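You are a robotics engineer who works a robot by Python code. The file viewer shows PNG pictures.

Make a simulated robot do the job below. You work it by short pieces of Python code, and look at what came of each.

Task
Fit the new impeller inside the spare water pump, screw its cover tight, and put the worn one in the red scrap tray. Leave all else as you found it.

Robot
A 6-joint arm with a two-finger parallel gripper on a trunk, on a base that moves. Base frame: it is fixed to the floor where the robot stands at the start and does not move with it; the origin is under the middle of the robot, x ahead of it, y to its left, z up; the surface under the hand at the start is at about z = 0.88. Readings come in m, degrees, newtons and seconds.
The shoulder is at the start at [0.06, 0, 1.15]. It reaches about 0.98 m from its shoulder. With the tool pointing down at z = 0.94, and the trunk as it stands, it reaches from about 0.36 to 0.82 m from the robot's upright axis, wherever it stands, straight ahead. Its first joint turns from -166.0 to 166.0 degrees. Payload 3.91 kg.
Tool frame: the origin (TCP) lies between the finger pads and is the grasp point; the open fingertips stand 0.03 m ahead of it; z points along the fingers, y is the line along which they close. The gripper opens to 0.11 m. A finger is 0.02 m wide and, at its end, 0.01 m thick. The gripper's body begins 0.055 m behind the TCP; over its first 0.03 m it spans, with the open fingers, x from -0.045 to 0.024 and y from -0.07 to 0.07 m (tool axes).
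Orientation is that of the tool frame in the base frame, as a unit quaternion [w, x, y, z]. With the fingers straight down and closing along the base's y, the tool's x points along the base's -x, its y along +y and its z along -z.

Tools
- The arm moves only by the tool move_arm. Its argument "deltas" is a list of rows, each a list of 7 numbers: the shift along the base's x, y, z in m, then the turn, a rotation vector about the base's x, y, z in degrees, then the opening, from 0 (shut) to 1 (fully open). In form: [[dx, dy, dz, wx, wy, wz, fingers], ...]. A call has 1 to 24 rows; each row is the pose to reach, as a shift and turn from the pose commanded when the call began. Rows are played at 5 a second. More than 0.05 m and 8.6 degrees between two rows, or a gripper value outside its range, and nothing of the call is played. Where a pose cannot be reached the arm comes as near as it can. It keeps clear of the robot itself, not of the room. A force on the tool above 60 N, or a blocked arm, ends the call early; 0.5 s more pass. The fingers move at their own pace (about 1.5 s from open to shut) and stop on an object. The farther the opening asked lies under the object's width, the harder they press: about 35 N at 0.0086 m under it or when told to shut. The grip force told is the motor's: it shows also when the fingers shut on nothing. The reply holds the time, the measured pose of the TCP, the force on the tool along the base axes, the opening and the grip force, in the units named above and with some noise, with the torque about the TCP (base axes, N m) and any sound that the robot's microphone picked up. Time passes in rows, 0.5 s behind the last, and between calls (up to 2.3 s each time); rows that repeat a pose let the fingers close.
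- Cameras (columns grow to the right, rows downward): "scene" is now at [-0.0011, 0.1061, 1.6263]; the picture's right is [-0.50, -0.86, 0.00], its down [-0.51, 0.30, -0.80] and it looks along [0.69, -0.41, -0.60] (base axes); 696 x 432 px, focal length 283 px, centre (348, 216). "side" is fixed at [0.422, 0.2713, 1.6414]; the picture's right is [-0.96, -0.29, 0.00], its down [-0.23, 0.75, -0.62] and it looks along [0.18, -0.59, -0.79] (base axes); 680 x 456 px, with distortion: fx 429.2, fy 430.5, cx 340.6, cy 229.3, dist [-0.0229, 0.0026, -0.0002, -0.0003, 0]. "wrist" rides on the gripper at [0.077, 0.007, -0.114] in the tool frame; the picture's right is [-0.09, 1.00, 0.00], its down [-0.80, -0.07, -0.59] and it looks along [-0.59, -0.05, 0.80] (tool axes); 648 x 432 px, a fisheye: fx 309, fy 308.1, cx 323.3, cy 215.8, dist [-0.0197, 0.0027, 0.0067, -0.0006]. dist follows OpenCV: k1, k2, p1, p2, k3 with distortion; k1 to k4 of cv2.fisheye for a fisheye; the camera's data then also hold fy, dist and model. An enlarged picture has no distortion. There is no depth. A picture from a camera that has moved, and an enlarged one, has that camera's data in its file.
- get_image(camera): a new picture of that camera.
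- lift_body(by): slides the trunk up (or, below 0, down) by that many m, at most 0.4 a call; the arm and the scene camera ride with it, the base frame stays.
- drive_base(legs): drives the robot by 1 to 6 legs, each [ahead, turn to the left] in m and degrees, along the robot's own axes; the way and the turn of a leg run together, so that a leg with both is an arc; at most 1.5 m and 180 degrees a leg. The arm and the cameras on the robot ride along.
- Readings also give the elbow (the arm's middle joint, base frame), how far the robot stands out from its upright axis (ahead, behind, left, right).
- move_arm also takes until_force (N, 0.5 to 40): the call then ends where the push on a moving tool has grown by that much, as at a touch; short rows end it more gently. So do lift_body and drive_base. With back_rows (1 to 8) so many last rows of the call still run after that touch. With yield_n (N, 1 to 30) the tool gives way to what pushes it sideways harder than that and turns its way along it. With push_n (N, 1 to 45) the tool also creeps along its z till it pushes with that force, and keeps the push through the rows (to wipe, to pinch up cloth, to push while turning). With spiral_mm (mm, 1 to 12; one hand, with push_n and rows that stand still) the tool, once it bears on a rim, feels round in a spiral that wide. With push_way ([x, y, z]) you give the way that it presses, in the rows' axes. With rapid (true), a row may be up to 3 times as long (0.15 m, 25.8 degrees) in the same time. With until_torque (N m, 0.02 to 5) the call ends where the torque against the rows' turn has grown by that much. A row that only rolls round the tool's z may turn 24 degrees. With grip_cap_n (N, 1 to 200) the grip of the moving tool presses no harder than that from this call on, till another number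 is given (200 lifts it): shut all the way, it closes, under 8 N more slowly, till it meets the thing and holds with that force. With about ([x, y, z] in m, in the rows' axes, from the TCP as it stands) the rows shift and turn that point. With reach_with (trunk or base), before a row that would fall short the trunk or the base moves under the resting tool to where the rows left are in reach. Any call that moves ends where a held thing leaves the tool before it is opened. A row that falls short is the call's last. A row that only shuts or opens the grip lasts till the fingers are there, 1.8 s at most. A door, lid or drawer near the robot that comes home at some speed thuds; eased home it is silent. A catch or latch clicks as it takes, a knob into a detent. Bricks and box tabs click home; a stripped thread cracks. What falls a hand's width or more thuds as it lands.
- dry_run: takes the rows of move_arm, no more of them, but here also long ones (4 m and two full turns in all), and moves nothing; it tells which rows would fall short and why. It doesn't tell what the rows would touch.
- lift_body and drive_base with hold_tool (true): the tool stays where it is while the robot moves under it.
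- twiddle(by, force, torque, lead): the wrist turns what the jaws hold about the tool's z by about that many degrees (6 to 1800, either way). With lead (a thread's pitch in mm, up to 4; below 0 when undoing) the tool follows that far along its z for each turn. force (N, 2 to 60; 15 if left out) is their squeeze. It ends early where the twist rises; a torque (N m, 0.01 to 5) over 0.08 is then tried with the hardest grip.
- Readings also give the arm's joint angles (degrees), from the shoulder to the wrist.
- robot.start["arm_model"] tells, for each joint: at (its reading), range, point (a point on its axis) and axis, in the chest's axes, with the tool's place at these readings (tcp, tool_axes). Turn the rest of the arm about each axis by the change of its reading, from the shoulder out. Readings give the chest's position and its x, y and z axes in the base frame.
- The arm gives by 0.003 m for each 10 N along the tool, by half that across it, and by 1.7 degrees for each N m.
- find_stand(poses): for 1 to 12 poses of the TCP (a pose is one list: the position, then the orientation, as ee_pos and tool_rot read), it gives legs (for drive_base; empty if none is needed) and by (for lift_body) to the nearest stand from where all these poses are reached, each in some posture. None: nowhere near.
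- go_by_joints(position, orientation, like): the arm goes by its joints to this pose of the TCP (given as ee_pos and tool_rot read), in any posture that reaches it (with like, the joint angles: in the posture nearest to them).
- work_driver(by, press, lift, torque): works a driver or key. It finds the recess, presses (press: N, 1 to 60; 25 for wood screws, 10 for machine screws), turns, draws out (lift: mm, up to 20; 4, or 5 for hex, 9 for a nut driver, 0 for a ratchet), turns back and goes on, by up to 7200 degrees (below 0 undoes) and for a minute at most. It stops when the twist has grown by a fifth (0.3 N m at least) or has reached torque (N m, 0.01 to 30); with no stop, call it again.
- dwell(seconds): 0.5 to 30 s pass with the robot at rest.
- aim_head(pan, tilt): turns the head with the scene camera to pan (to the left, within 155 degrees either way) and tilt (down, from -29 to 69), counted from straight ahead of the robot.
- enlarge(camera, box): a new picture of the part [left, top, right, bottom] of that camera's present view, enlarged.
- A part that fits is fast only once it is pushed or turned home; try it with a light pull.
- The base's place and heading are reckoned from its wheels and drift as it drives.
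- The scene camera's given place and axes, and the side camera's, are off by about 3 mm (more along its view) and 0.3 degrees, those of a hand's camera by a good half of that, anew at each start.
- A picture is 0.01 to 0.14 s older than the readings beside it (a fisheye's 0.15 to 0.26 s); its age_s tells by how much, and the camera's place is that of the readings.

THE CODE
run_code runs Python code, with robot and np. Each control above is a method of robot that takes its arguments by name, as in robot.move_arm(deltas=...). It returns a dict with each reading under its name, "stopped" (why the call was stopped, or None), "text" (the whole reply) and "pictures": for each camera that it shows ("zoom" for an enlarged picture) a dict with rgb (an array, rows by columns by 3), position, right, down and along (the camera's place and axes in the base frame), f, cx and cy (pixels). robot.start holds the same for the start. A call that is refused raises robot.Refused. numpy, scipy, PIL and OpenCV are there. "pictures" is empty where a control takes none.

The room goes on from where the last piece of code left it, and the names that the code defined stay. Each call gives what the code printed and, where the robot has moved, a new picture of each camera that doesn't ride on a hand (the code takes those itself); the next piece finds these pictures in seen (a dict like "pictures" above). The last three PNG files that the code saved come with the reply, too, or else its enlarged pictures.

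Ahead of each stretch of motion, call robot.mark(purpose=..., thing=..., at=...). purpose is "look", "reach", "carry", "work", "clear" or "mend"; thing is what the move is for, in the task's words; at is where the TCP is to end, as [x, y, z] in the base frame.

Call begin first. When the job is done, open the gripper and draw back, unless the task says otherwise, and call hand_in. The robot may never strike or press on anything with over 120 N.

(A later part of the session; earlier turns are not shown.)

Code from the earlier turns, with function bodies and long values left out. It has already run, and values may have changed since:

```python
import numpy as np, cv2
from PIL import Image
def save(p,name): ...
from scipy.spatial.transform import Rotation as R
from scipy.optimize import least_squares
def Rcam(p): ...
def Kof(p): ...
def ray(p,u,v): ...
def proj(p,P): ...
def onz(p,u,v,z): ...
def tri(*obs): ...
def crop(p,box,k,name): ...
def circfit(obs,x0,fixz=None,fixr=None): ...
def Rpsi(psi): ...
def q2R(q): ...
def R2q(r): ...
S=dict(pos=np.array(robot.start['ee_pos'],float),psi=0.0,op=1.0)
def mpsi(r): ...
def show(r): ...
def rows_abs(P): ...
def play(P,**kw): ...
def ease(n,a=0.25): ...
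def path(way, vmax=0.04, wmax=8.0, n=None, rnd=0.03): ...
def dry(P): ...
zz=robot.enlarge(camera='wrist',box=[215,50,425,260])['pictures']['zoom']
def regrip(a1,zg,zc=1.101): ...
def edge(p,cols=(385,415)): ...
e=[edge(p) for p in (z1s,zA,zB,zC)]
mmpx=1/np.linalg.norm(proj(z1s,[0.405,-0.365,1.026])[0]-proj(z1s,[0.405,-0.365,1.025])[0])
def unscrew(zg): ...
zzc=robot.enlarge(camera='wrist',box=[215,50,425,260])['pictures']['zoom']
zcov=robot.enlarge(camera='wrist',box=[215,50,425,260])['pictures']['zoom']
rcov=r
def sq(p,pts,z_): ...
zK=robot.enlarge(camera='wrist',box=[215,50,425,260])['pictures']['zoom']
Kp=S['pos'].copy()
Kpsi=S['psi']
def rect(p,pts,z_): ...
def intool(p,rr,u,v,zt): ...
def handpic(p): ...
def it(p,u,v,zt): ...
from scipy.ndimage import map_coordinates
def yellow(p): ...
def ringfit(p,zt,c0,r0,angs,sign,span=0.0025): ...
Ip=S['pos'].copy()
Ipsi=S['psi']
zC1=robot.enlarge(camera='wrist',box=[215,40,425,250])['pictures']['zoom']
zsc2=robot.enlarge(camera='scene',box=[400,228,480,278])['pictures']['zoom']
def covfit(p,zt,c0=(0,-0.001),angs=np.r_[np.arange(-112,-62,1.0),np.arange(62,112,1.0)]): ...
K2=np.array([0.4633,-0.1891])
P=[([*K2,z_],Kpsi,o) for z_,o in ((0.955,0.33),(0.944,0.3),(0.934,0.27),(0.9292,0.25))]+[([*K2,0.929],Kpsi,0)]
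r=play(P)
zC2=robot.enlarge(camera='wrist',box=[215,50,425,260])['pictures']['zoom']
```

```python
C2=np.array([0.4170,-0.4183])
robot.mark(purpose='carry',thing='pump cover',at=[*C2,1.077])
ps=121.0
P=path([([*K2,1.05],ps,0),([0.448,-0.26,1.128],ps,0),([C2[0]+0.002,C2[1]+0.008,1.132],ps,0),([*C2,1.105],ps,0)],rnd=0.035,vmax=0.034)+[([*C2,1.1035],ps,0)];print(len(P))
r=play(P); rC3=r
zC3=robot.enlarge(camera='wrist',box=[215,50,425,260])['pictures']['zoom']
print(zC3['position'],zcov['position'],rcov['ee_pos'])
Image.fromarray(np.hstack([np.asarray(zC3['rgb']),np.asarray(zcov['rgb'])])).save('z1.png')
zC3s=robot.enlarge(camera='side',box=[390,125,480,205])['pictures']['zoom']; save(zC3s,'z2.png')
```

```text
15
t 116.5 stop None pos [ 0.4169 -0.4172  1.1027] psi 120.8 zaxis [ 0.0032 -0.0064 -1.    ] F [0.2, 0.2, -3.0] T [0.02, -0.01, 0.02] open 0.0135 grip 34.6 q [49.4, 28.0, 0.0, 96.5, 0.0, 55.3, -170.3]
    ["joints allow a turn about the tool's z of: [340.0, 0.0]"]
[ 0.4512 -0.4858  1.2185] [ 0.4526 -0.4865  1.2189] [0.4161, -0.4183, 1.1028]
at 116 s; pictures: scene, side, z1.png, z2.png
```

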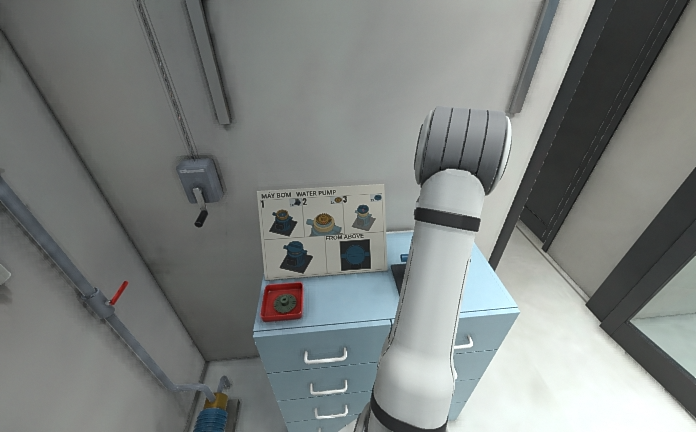

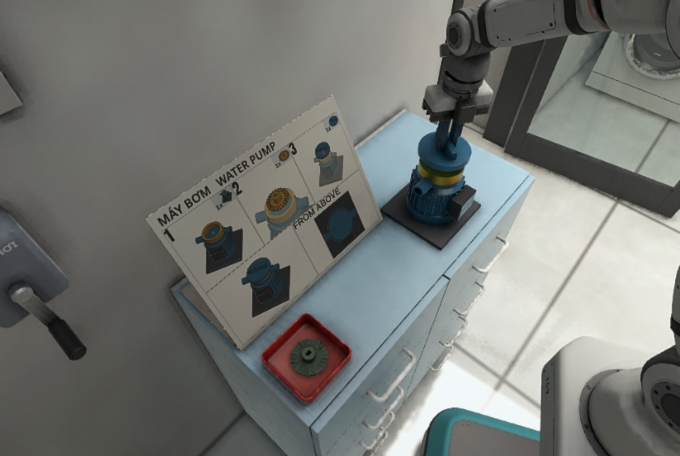

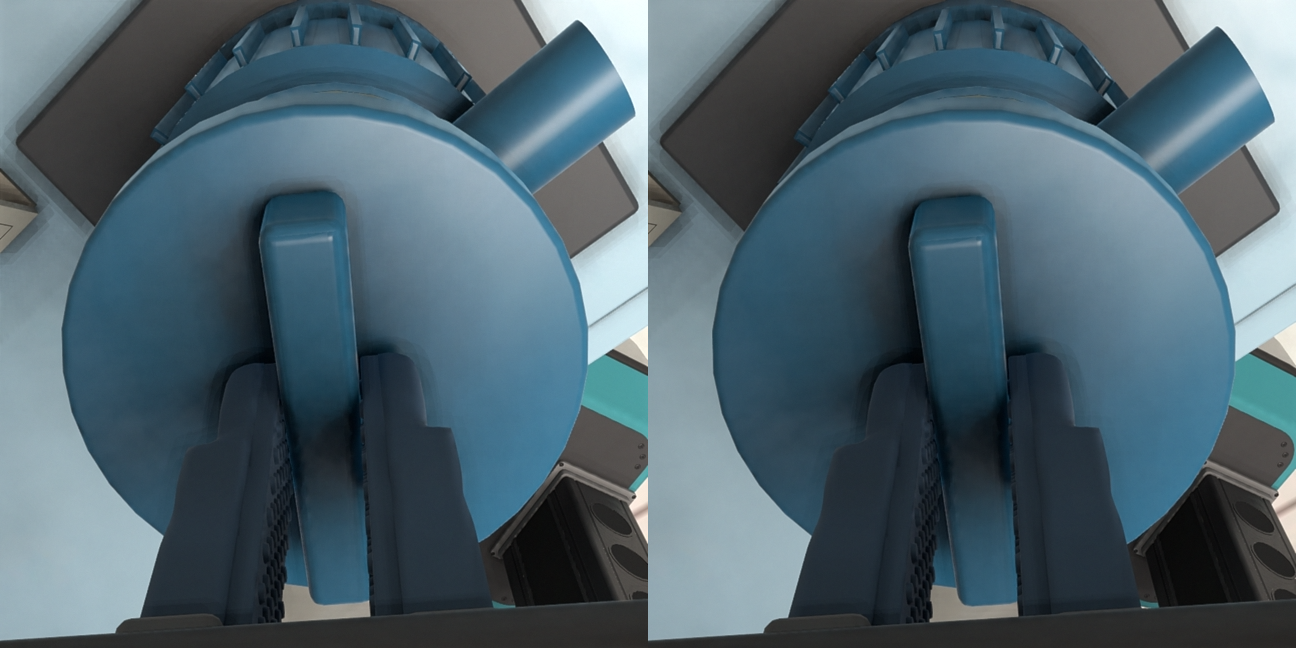

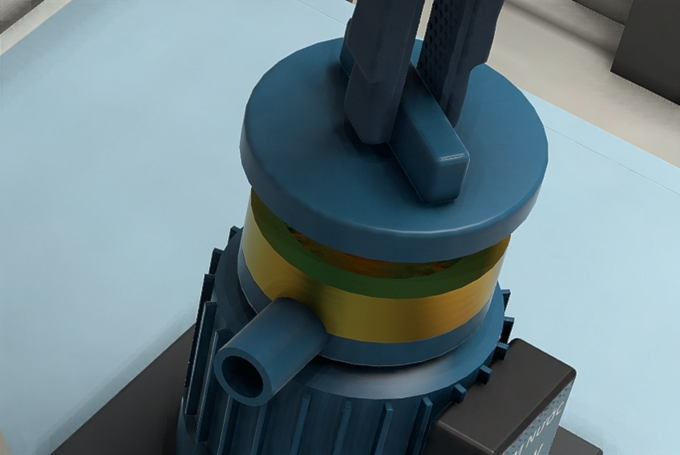

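```python
C2=C2+np.array([-0.0012,-0.0007])
r=play([([*C2,z_],ps,0) for z_ in (1.099,1.094,1.090,1.087,1.0845,1.082,1.080,1.078,1.0765,1.075,1.0735,1.072,1.071)],until_force=6)
zP=robot.enlarge(camera='side',box=[390,125,480,205])['pictures']['zoom']; save(zP,'z2.png'); print((e[0]-edge(zP))*mmpx)
```

```text
t 119.0 stop stopped in row 10: the force on the tool changed by as much as was asked; the commanded pose now lies on the row's line, as far along as the tool got pos [ 0.4159 -0.4175  1.0775] psi 120.8 zaxis [ 0.0032 -0.0064 -1.    ] F [1.1, 2.3, -1.6] T [0.19, 0.29, 0.04] open 0.0135 grip 35.0 q [49.6, 29.7, 0.0, 97.9, 0.0, 52.0, -170.5]
    ["joints allow a turn about the tool's z of: [340.0, 0.0]", "stopped in row 10: the force on the tool changed by as much as was asked; the commanded pose now lies on the row's line, as far along as the tool got"]
5.844535958578456
at 119 s; pictures: scene, side, z2.png
```

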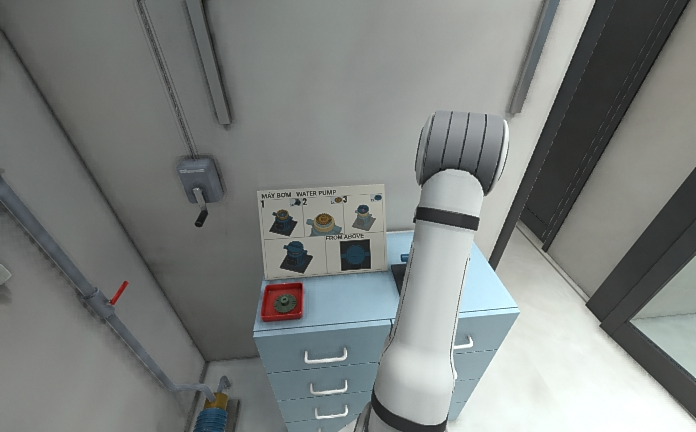

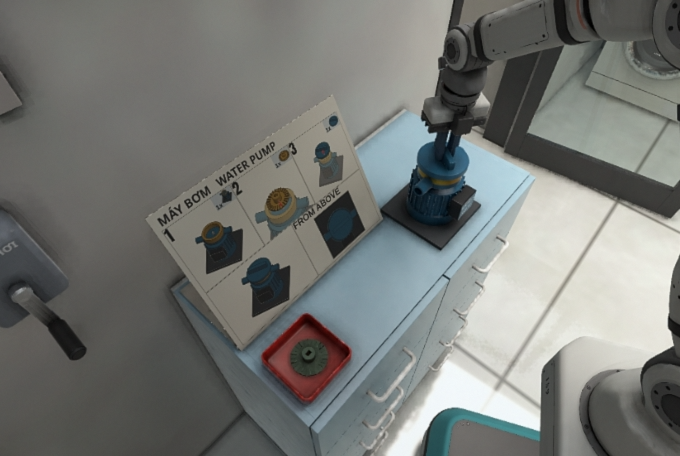

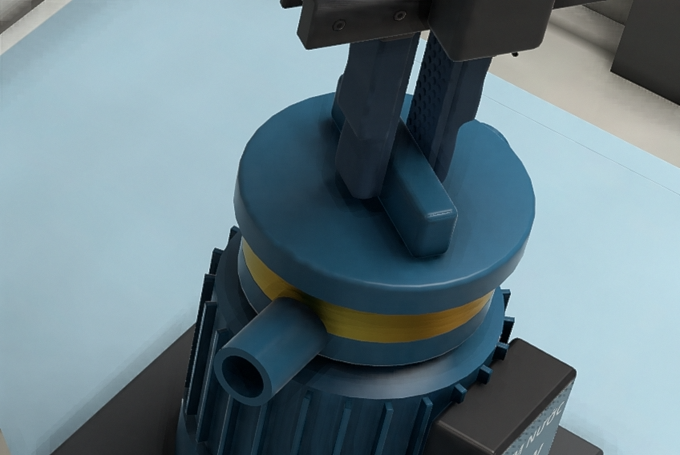

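```python
robot.mark(purpose='work',thing='pump cover',at=[*C2,1.075])
p0=S['pos'].copy();a0=S['psi']
tot=a0-(-218.0)
tilt=R.from_rotvec([0.35,0.25,0],degrees=True)
dz=[-0.0012,-0.0022,-0.0028]; A=[2,8,16]
rest=16+(tot-16)*np.cumsum(w_:=np.r_[0.7,0.9,np.ones(16),0.85,0.55,0.25])/w_.sum()
print(np.diff(rest).max())
sh=np.array([0.0002,0.0004])
def rv(a,f=1.0):
    return (R.from_euler('z',-a,degrees=True)*R.from_rotvec(np.array([0.35,0.25,0])*f,degrees=True)).as_rotvec(degrees=True)
rows=[[*(sh*(i+1)/3),d,*rv(a,(i+1)/3),0] for i,(d,a) in enumerate(zip(dz,A))]
r=robot.move_arm(deltas=[[float(x) for x in row] for row in rows],until_torque=0.6); show(r)
if not r['stopped']:
    S.update(pos=p0+np.array([*sh,dz[-1]]),psi=a0-16)
    r=play([(S['pos'].copy(),a0-a,0) for a in rest],until_torque=0.6)
zP=robot.enlarge(camera='side',box=[390,125,480,205])['pictures']['zoom']; save(zP,'z2.png'); print((e[0]-edge(zP))*mmpx)
```

```text
16.770009284255963
t 120.0 stop None pos [ 0.4159 -0.4175  1.0774] psi 105.1 zaxis [ 0.0023 -0.0068 -1.    ] F [-2.0, 1.2, 3.1] T [-0.1, -0.1, 0.08] open 0.0135 grip 34.8 q [49.5, 29.9, 0.0, 97.8, -0.2, 52.2, -154.4]
    ["joints allow a turn about the tool's z of: [320.0, -10.0]"]
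t 124.6 stop None pos [ 0.4175 -0.4175  1.0758] psi -218.2 zaxis [ 0. -0. -1.] F [-0.2, 3.3, 1.2] T [0.01, 0.0, 0.03] open 0.0135 grip 34.8 q [49.6, 30.0, 0.0, 97.7, 0.1, 52.2, 168.5]
    ["joints allow a turn about the tool's z of: [0.0, -340.0]"]
3.944221554943993
at 125 s; pictures: scene, side, z2.png
```

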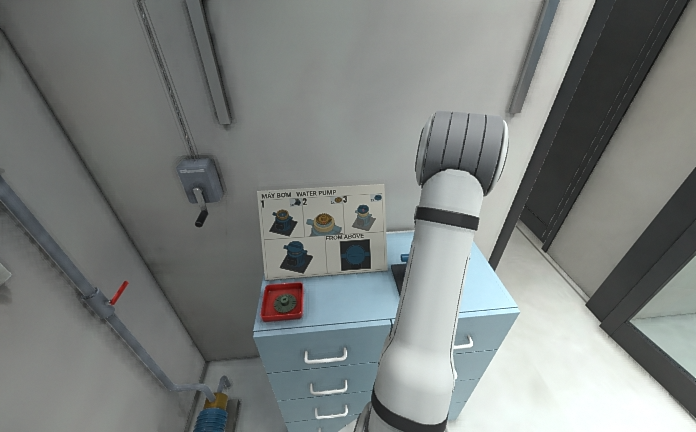

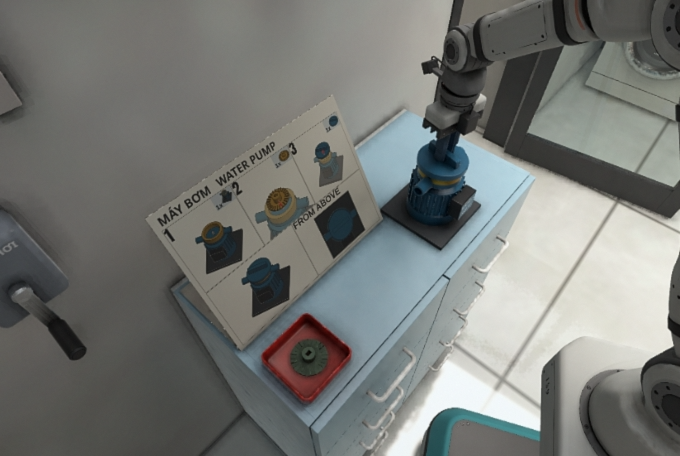

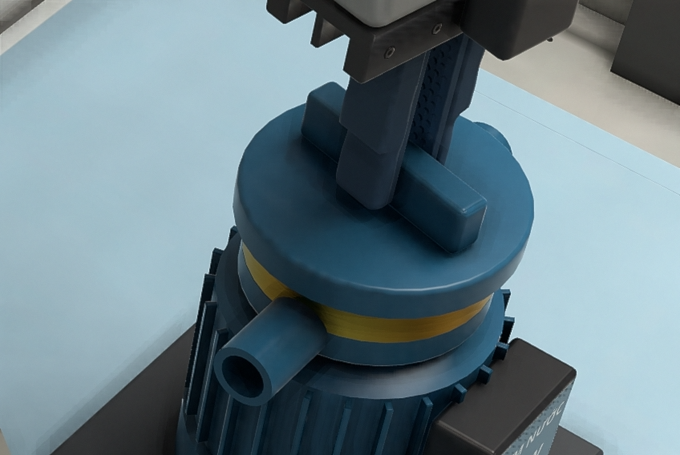

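```python
C=S['pos'][:2]+np.array([0.0,0.0003]); print(S)
def screw(zg,tq=0.6,A=(3,9,20,35,51,67,83,99,115,131,147,162,173,178,180)):
    robot.mark(purpose='reach',thing='pump cover',at=[*C,zg])
    r=regrip(S['psi']+180,zg,zc=zg+0.0255)
    robot.mark(purpose='work',thing='pump cover',at=[*C,zg-0.001])
    p0=S['pos'].copy();a0=S['psi']
    P=[(p0+np.array([0,0,-0.0006 if i==0 else -0.0012]),a0-a,0) for i,a in enumerate(A)]
    r=play(P,until_torque=tq)
    zP=robot.enlarge(camera='side',box=[390,125,480,205])['pictures']['zoom']; save(zP,'z2.png'); print('height over tight',(e[0]-edge(zP))*mmpx)
    return r
for zg in (1.0756,1.0746):
    r=screw(zg)
    if r['stopped'] or abs(r['ft_force'][2])>12 or np.hypot(*r['ft_force'][:2])>10: break
```

```text
{'pos': array([ 0.4161, -0.4171,  1.0747]), 'psi': np.float64(-218.0), 'op': 0}
t 130.6 stop None pos [ 0.4176 -0.4176  1.0758] psi -37.8 zaxis [ 0.007   0.0018 -1.    ] F [0.7, -0.8, 0.4] T [0.07, 0.06, 0.06] open 0.0135 grip 34.9 q [49.6, 30.0, 0.0, 97.9, 0.3, 52.0, -12.0]
    ["joints allow a turn about the tool's z of: [180.0, -160.0]"]
t 133.8 stop None pos [ 0.4163 -0.4166  1.0735] psi -217.9 zaxis [-0.0031  0.0032 -1.    ] F [-2.0, 1.5, -0.4] T [0.23, 0.22, 0.08] open 0.0135 grip 35.0 q [49.5, 30.2, 0.0, 97.6, -0.1, 52.4, 168.5]
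    ["joints allow a turn about the tool's z of: [0.0, -340.0]"]
height over tight 2.924642581928662
t 138.2 stop None pos [ 0.4151 -0.4171  1.0751] psi -37.8 zaxis [ 0.0037 -0.0076 -1.    ] F [-2.0, -2.5, 0.4] T [-0.04, 0.01, -0.04] open 0.0136 grip 34.8 q [49.5, 29.8, 0.0, 98.2, -0.1, 51.6, -11.6]
    ["joints allow a turn about the tool's z of: [180.0, -160.0]"]
t 141.5 stop None pos [ 0.4173 -0.4173  1.0741] psi -217.8 zaxis [-0.0063  0.0064 -1.    ] F [-0.6, -0.9, 2.2] T [0.13, 0.11, 0.04] open 0.0135 grip 34.9 q [49.5, 30.4, 0.0, 97.4, 0.0, 52.6, 168.3]
    ["joints allow a turn about the tool's z of: [0.0, -340.0]"]
height over tight 2.0084551036025826
at 141 s; pictures: scene, side, z2.png
```

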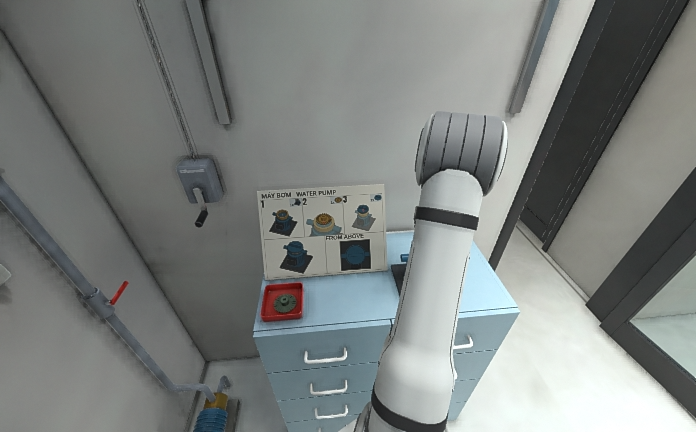

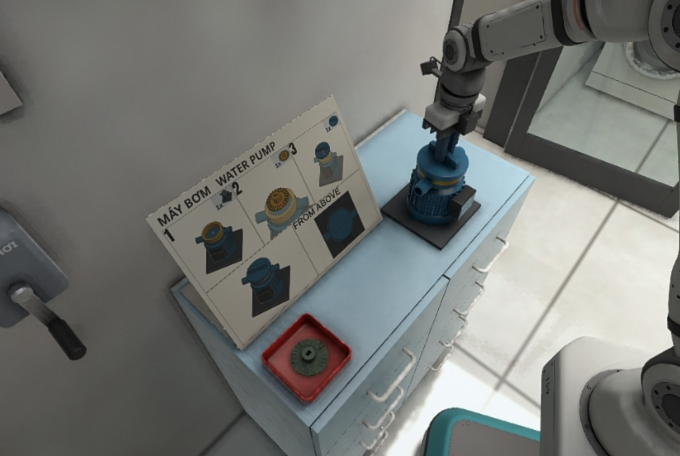

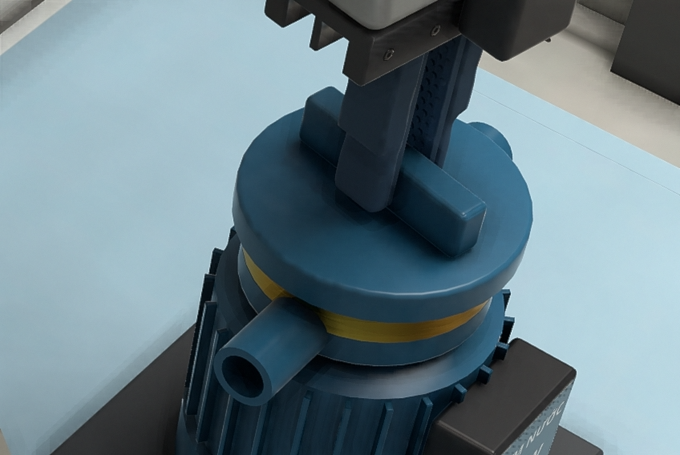

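```python
r=screw(1.0736)
if not r['stopped']:
    r=screw(1.0726,tq=0.6,A=(3,9,20,35,51,67,83,98,111,122,131,139,146,152,158,163,168,172,176,180))
```

```text
t 146.1 stop None pos [ 0.4177 -0.4177  1.0741] psi -37.9 zaxis [ 0.0019 -0.0006 -1.    ] F [0.8, 1.1, -0.1] T [-0.05, -0.1, 0.03] open 0.0136 grip 34.7 q [49.6, 30.2, 0.0, 97.7, 0.2, 52.1, -11.9]
    ["joints allow a turn about the tool's z of: [180.0, -160.0]"]
t 149.5 stop None pos [ 0.4149 -0.4164  1.0728] psi -217.9 zaxis [-0.0038  0.0013 -1.    ] F [-2.7, 1.3, -0.1] T [0.14, 0.13, 0.1] open 0.0135 grip 34.9 q [49.5, 30.2, 0.0, 98.0, -0.1, 52.0, 168.6]
    ["joints allow a turn about the tool's z of: [0.0, -340.0]"]
height over tight 0.9401867965644407
t 154.6 stop None pos [ 0.4153 -0.4167  1.0725] psi -37.9 zaxis [ 0.005  -0.0038 -1.    ] F [0.7, -0.8, 3.6] T [0.24, 0.22, -0.05] open 0.0135 grip 35.0 q [49.6, 30.1, 0.0, 98.2, 0.1, 51.5, -11.8]
    ["joints allow a turn about the tool's z of: [180.0, -160.0]"]
t 159.0 stop None pos [ 0.4159 -0.4176  1.0707] psi -217.4 zaxis [-0.0038  0.0013 -1.    ] F [-0.2, 0.6, 4.5] T [0.14, 0.13, 0.19] open 0.0135 grip 34.8 q [49.5, 30.5, 0.0, 97.6, -0.1, 52.1, 168.1]
    ["joints allow a turn about the tool's z of: [0.0, -340.0]"]
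height over tight 0.06884844475003475
at 159 s; pictures: scene, side, z2.png
```

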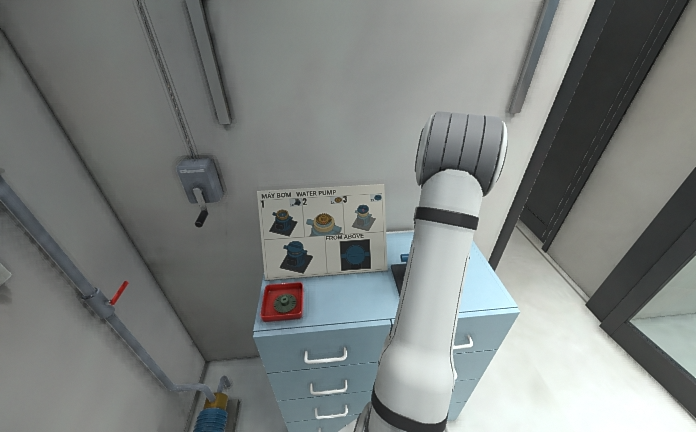

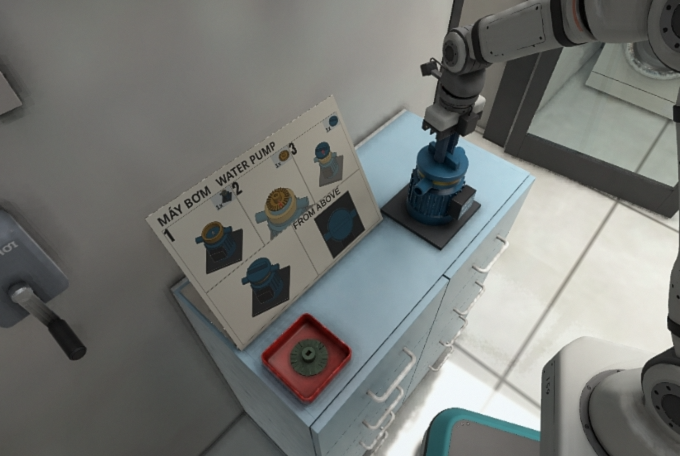

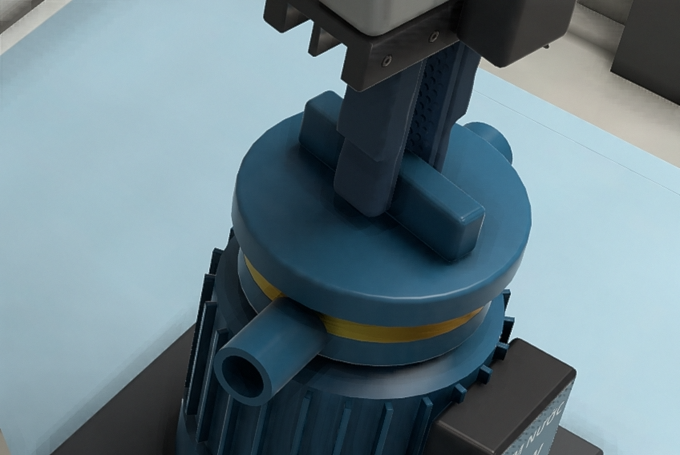

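```python
zg=1.0732
robot.mark(purpose='reach',thing='pump cover',at=[*C,zg])
r=regrip(-37.5,zg,zc=zg+0.025)
robot.mark(purpose='work',thing='pump cover',at=[*C,zg])
p0=S['pos'].copy();a0=S['psi']
r=play([(p0+np.array([0,0,-0.0004]),a0-a,0) for a in np.arange(1,25)*2.5],until_torque=0.8)
zP=robot.enlarge(camera='side',box=[390,125,480,205])['pictures']['zoom']; save(zP,'z2.png'); print('height over tight',(e[0]-edge(zP))*mmpx)
w=robot.get_image(camera='wrist')['pictures']['wrist']; save(w,'w.png')
```

```text
t 163.9 stop None pos [ 0.4158 -0.4173  1.0744] psi -37.7 zaxis [ 0.0057 -0.0019 -1.    ] F [-0.2, 1.6, 0.0] T [-0.08, -0.09, 0.01] open 0.0136 grip 35.1 q [49.6, 30.2, 0.0, 97.9, 0.4, 51.6, -12.2]
    ["joints allow a turn about the tool's z of: [180.0, -160.0]"]
t 168.7 stop stopped in row 12: the torque grew by the amount asked; the commanded pose is now the measured one pos [ 0.4153 -0.4168  1.0743] psi -60.9 zaxis [ 0.0031 -0.0065 -1.    ] F [0.1, 1.0, 0.5] T [-0.13, -0.02, 0.42] open 0.0136 grip 35.1 q [49.5, 30.0, 0.0, 98.2, -0.1, 51.2, 11.5]
    ["joints allow a turn about the tool's z of: [160.0, -180.0]", 'stopped in row 12: the torque grew by the amount asked; the commanded pose is now the measured one']
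height over tight -0.021645519143257165
at 169 s; pictures: scene, side, z2.png, w.png
```

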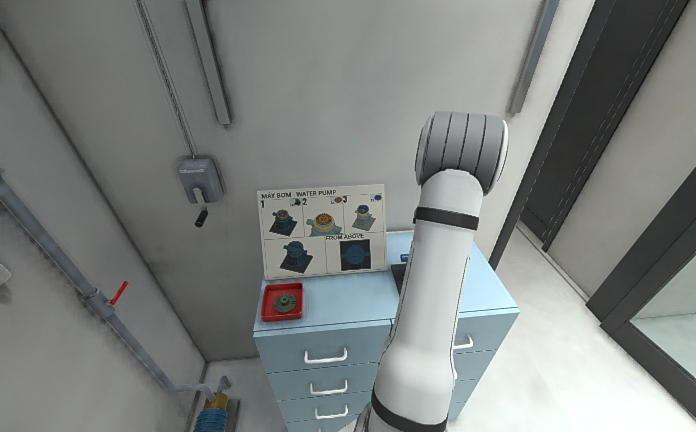

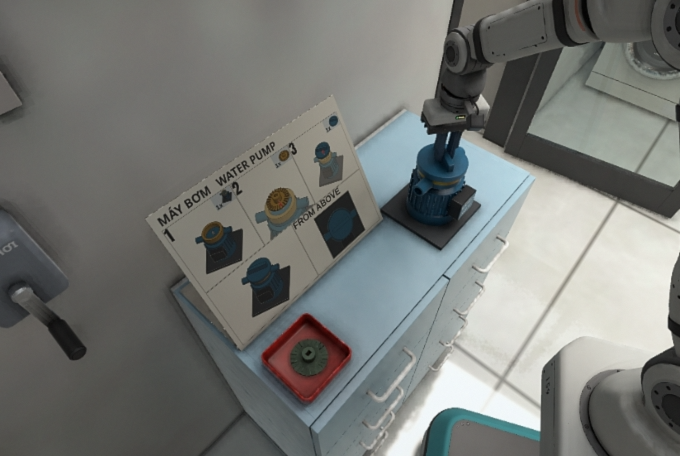

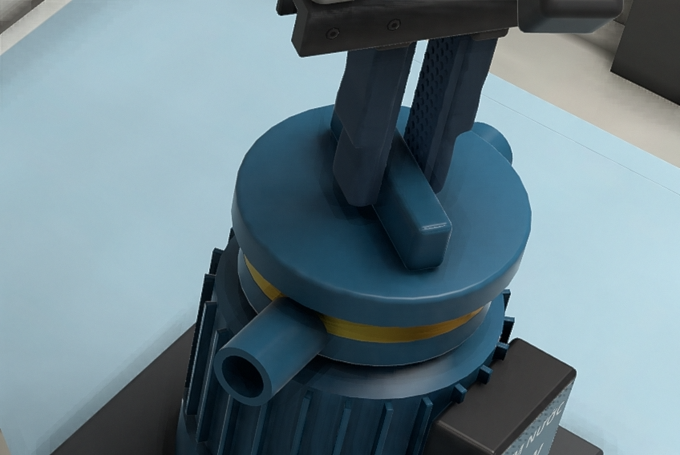

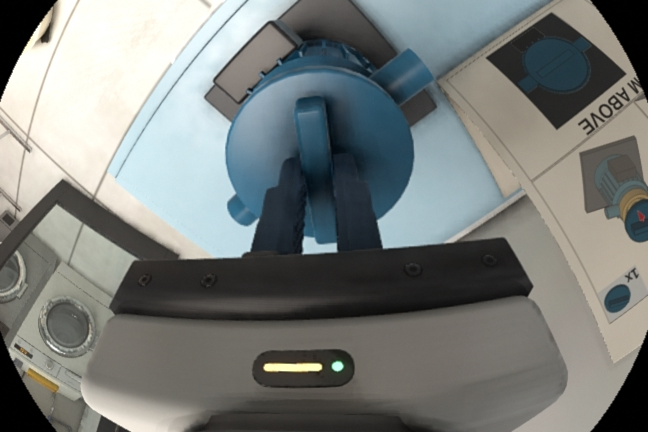

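```python
zbefore=zP
p0=S['pos'].copy();a0=S['psi']
r=play([(p0,a0-a,0) for a in np.arange(1,11)*1.0],until_torque=0.75)
zP=robot.enlarge(camera='side',box=[390,125,480,205])['pictures']['zoom']; print('height over tight',(e[0]-edge(zP))*mmpx)
Image.fromarray(np.hstack([np.asarray(zbefore['rgb'])[60:455,170:600],np.asarray(zP['rgb'])[60:455,170:600]])).save('z2.png')
```

```text
t 171.8 stop None pos [ 0.4155 -0.4172  1.0743] psi -69.9 zaxis [ 0.0026 -0.0067 -1.    ] F [-0.3, 0.3, 0.4] T [0.01, 0.04, 1.05] open 0.0171 grip 35.3 q [49.5, 30.1, 0.0, 98.1, -0.2, 51.3, 20.5]
    ["joints allow a turn about the tool's z of: [150.0, -190.0]"]
height over tight -0.03364705741461513
at 172 s; pictures: scene, side, z2.png
```

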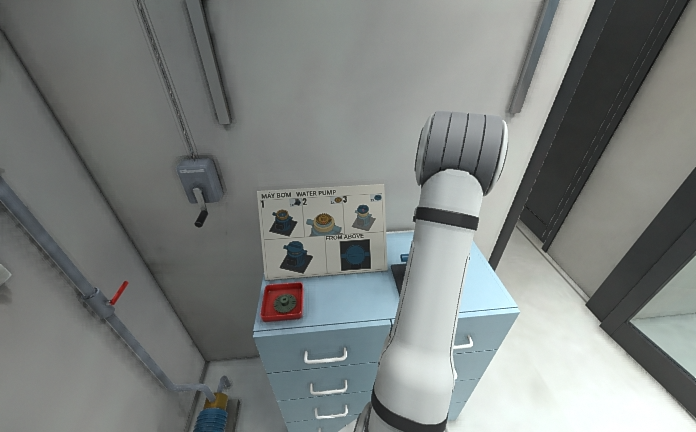

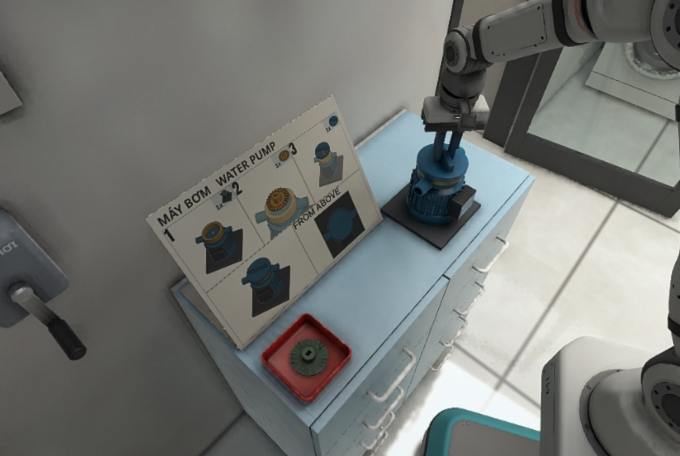

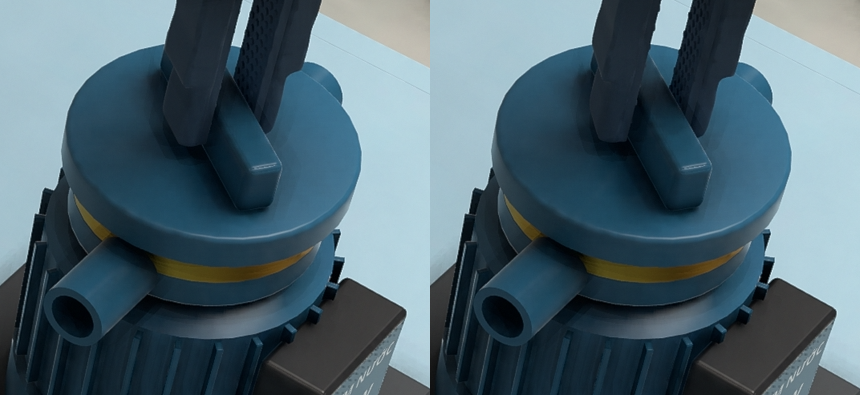

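```python
p0=S['pos'].copy();a0=S['psi']
robot.mark(purpose='clear',thing='pump cover',at=[0.38,-0.36,1.18])
r=play([(p0,a0,0.45)])
P=path([(p0+np.array([0,0,0.055]),a0,0.7),([0.38,-0.36,1.18],a0,1.0)],vmax=0.03,rnd=0.025)
r=play(P)
zF=robot.enlarge(camera='side',box=[390,125,480,205])['pictures']['zoom']; print('height over tight',(e[0]-edge(zF))*mmpx)
zF2=robot.enlarge(camera='side',box=[230,110,540,420])['pictures']['zoom']; save(zF2,'z1.png'); save(zF,'z2.png')
zF3=robot.enlarge(camera='side',box=[250,305,365,410])['pictures']['zoom']; save(zF3,'w.png')
```

```text
t 172.5 stop None pos [ 0.4156 -0.4172  1.074 ] psi -71.8 zaxis [ 0.003  -0.0096 -0.9999] F [0.0, 0.2, -0.3] T [0.02, 0.02, 0.0] open 0.0499 grip 0.0 q [49.5, 30.1, 0.0, 98.1, -0.2, 51.3, 22.5]
    ['mean force: [-0.12, -0.27, -0.08]', "joints allow a turn about the tool's z of: [150.0, -190.0]"]
t 174.1 stop None pos [ 0.3816 -0.3607  1.178 ] psi -71.9 zaxis [ 0.0066 -0.0147 -0.9999] F [-0.3, 0.0, 0.4] T [-0.02, 0.0, -0.03] open 0.1101 grip 0.0 q [48.2, 14.5, 0.0, 104.2, -0.2, 60.4, 23.9]
    ["joints allow a turn about the tool's z of: [140.0, -190.0]"]
height over tight -0.030890722924170964
at 174 s; pictures: scene, side, z1.png, z2.png, w.png
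```

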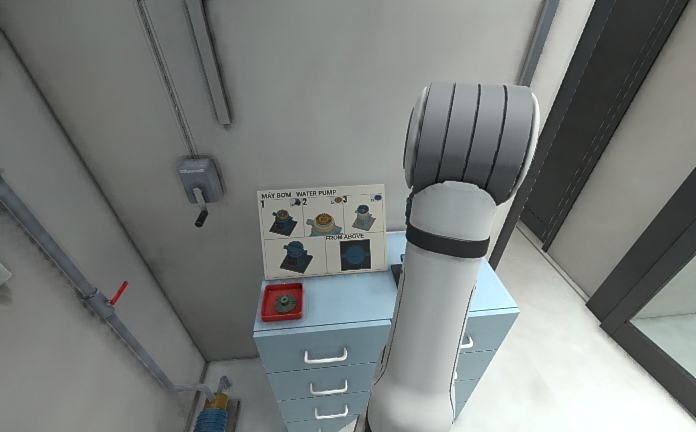

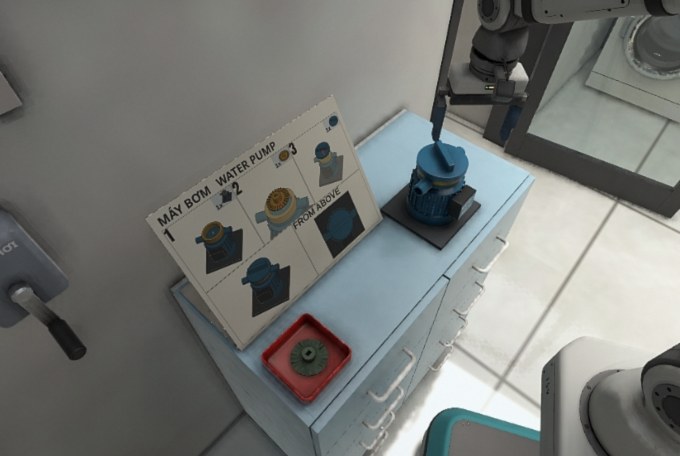

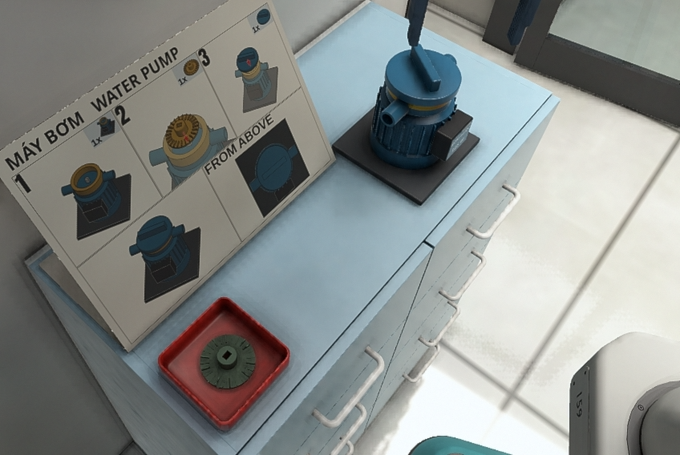

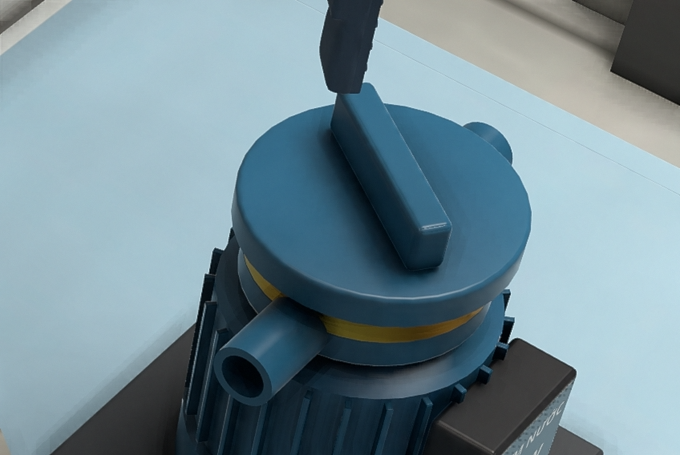

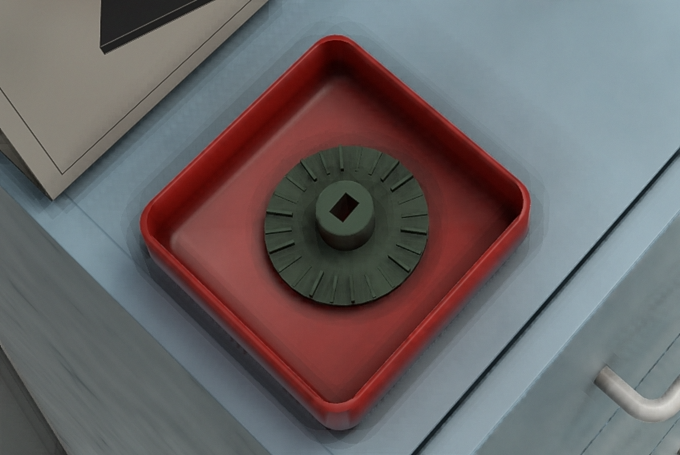

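Request:
hand_in()

```text
Handed in.
```

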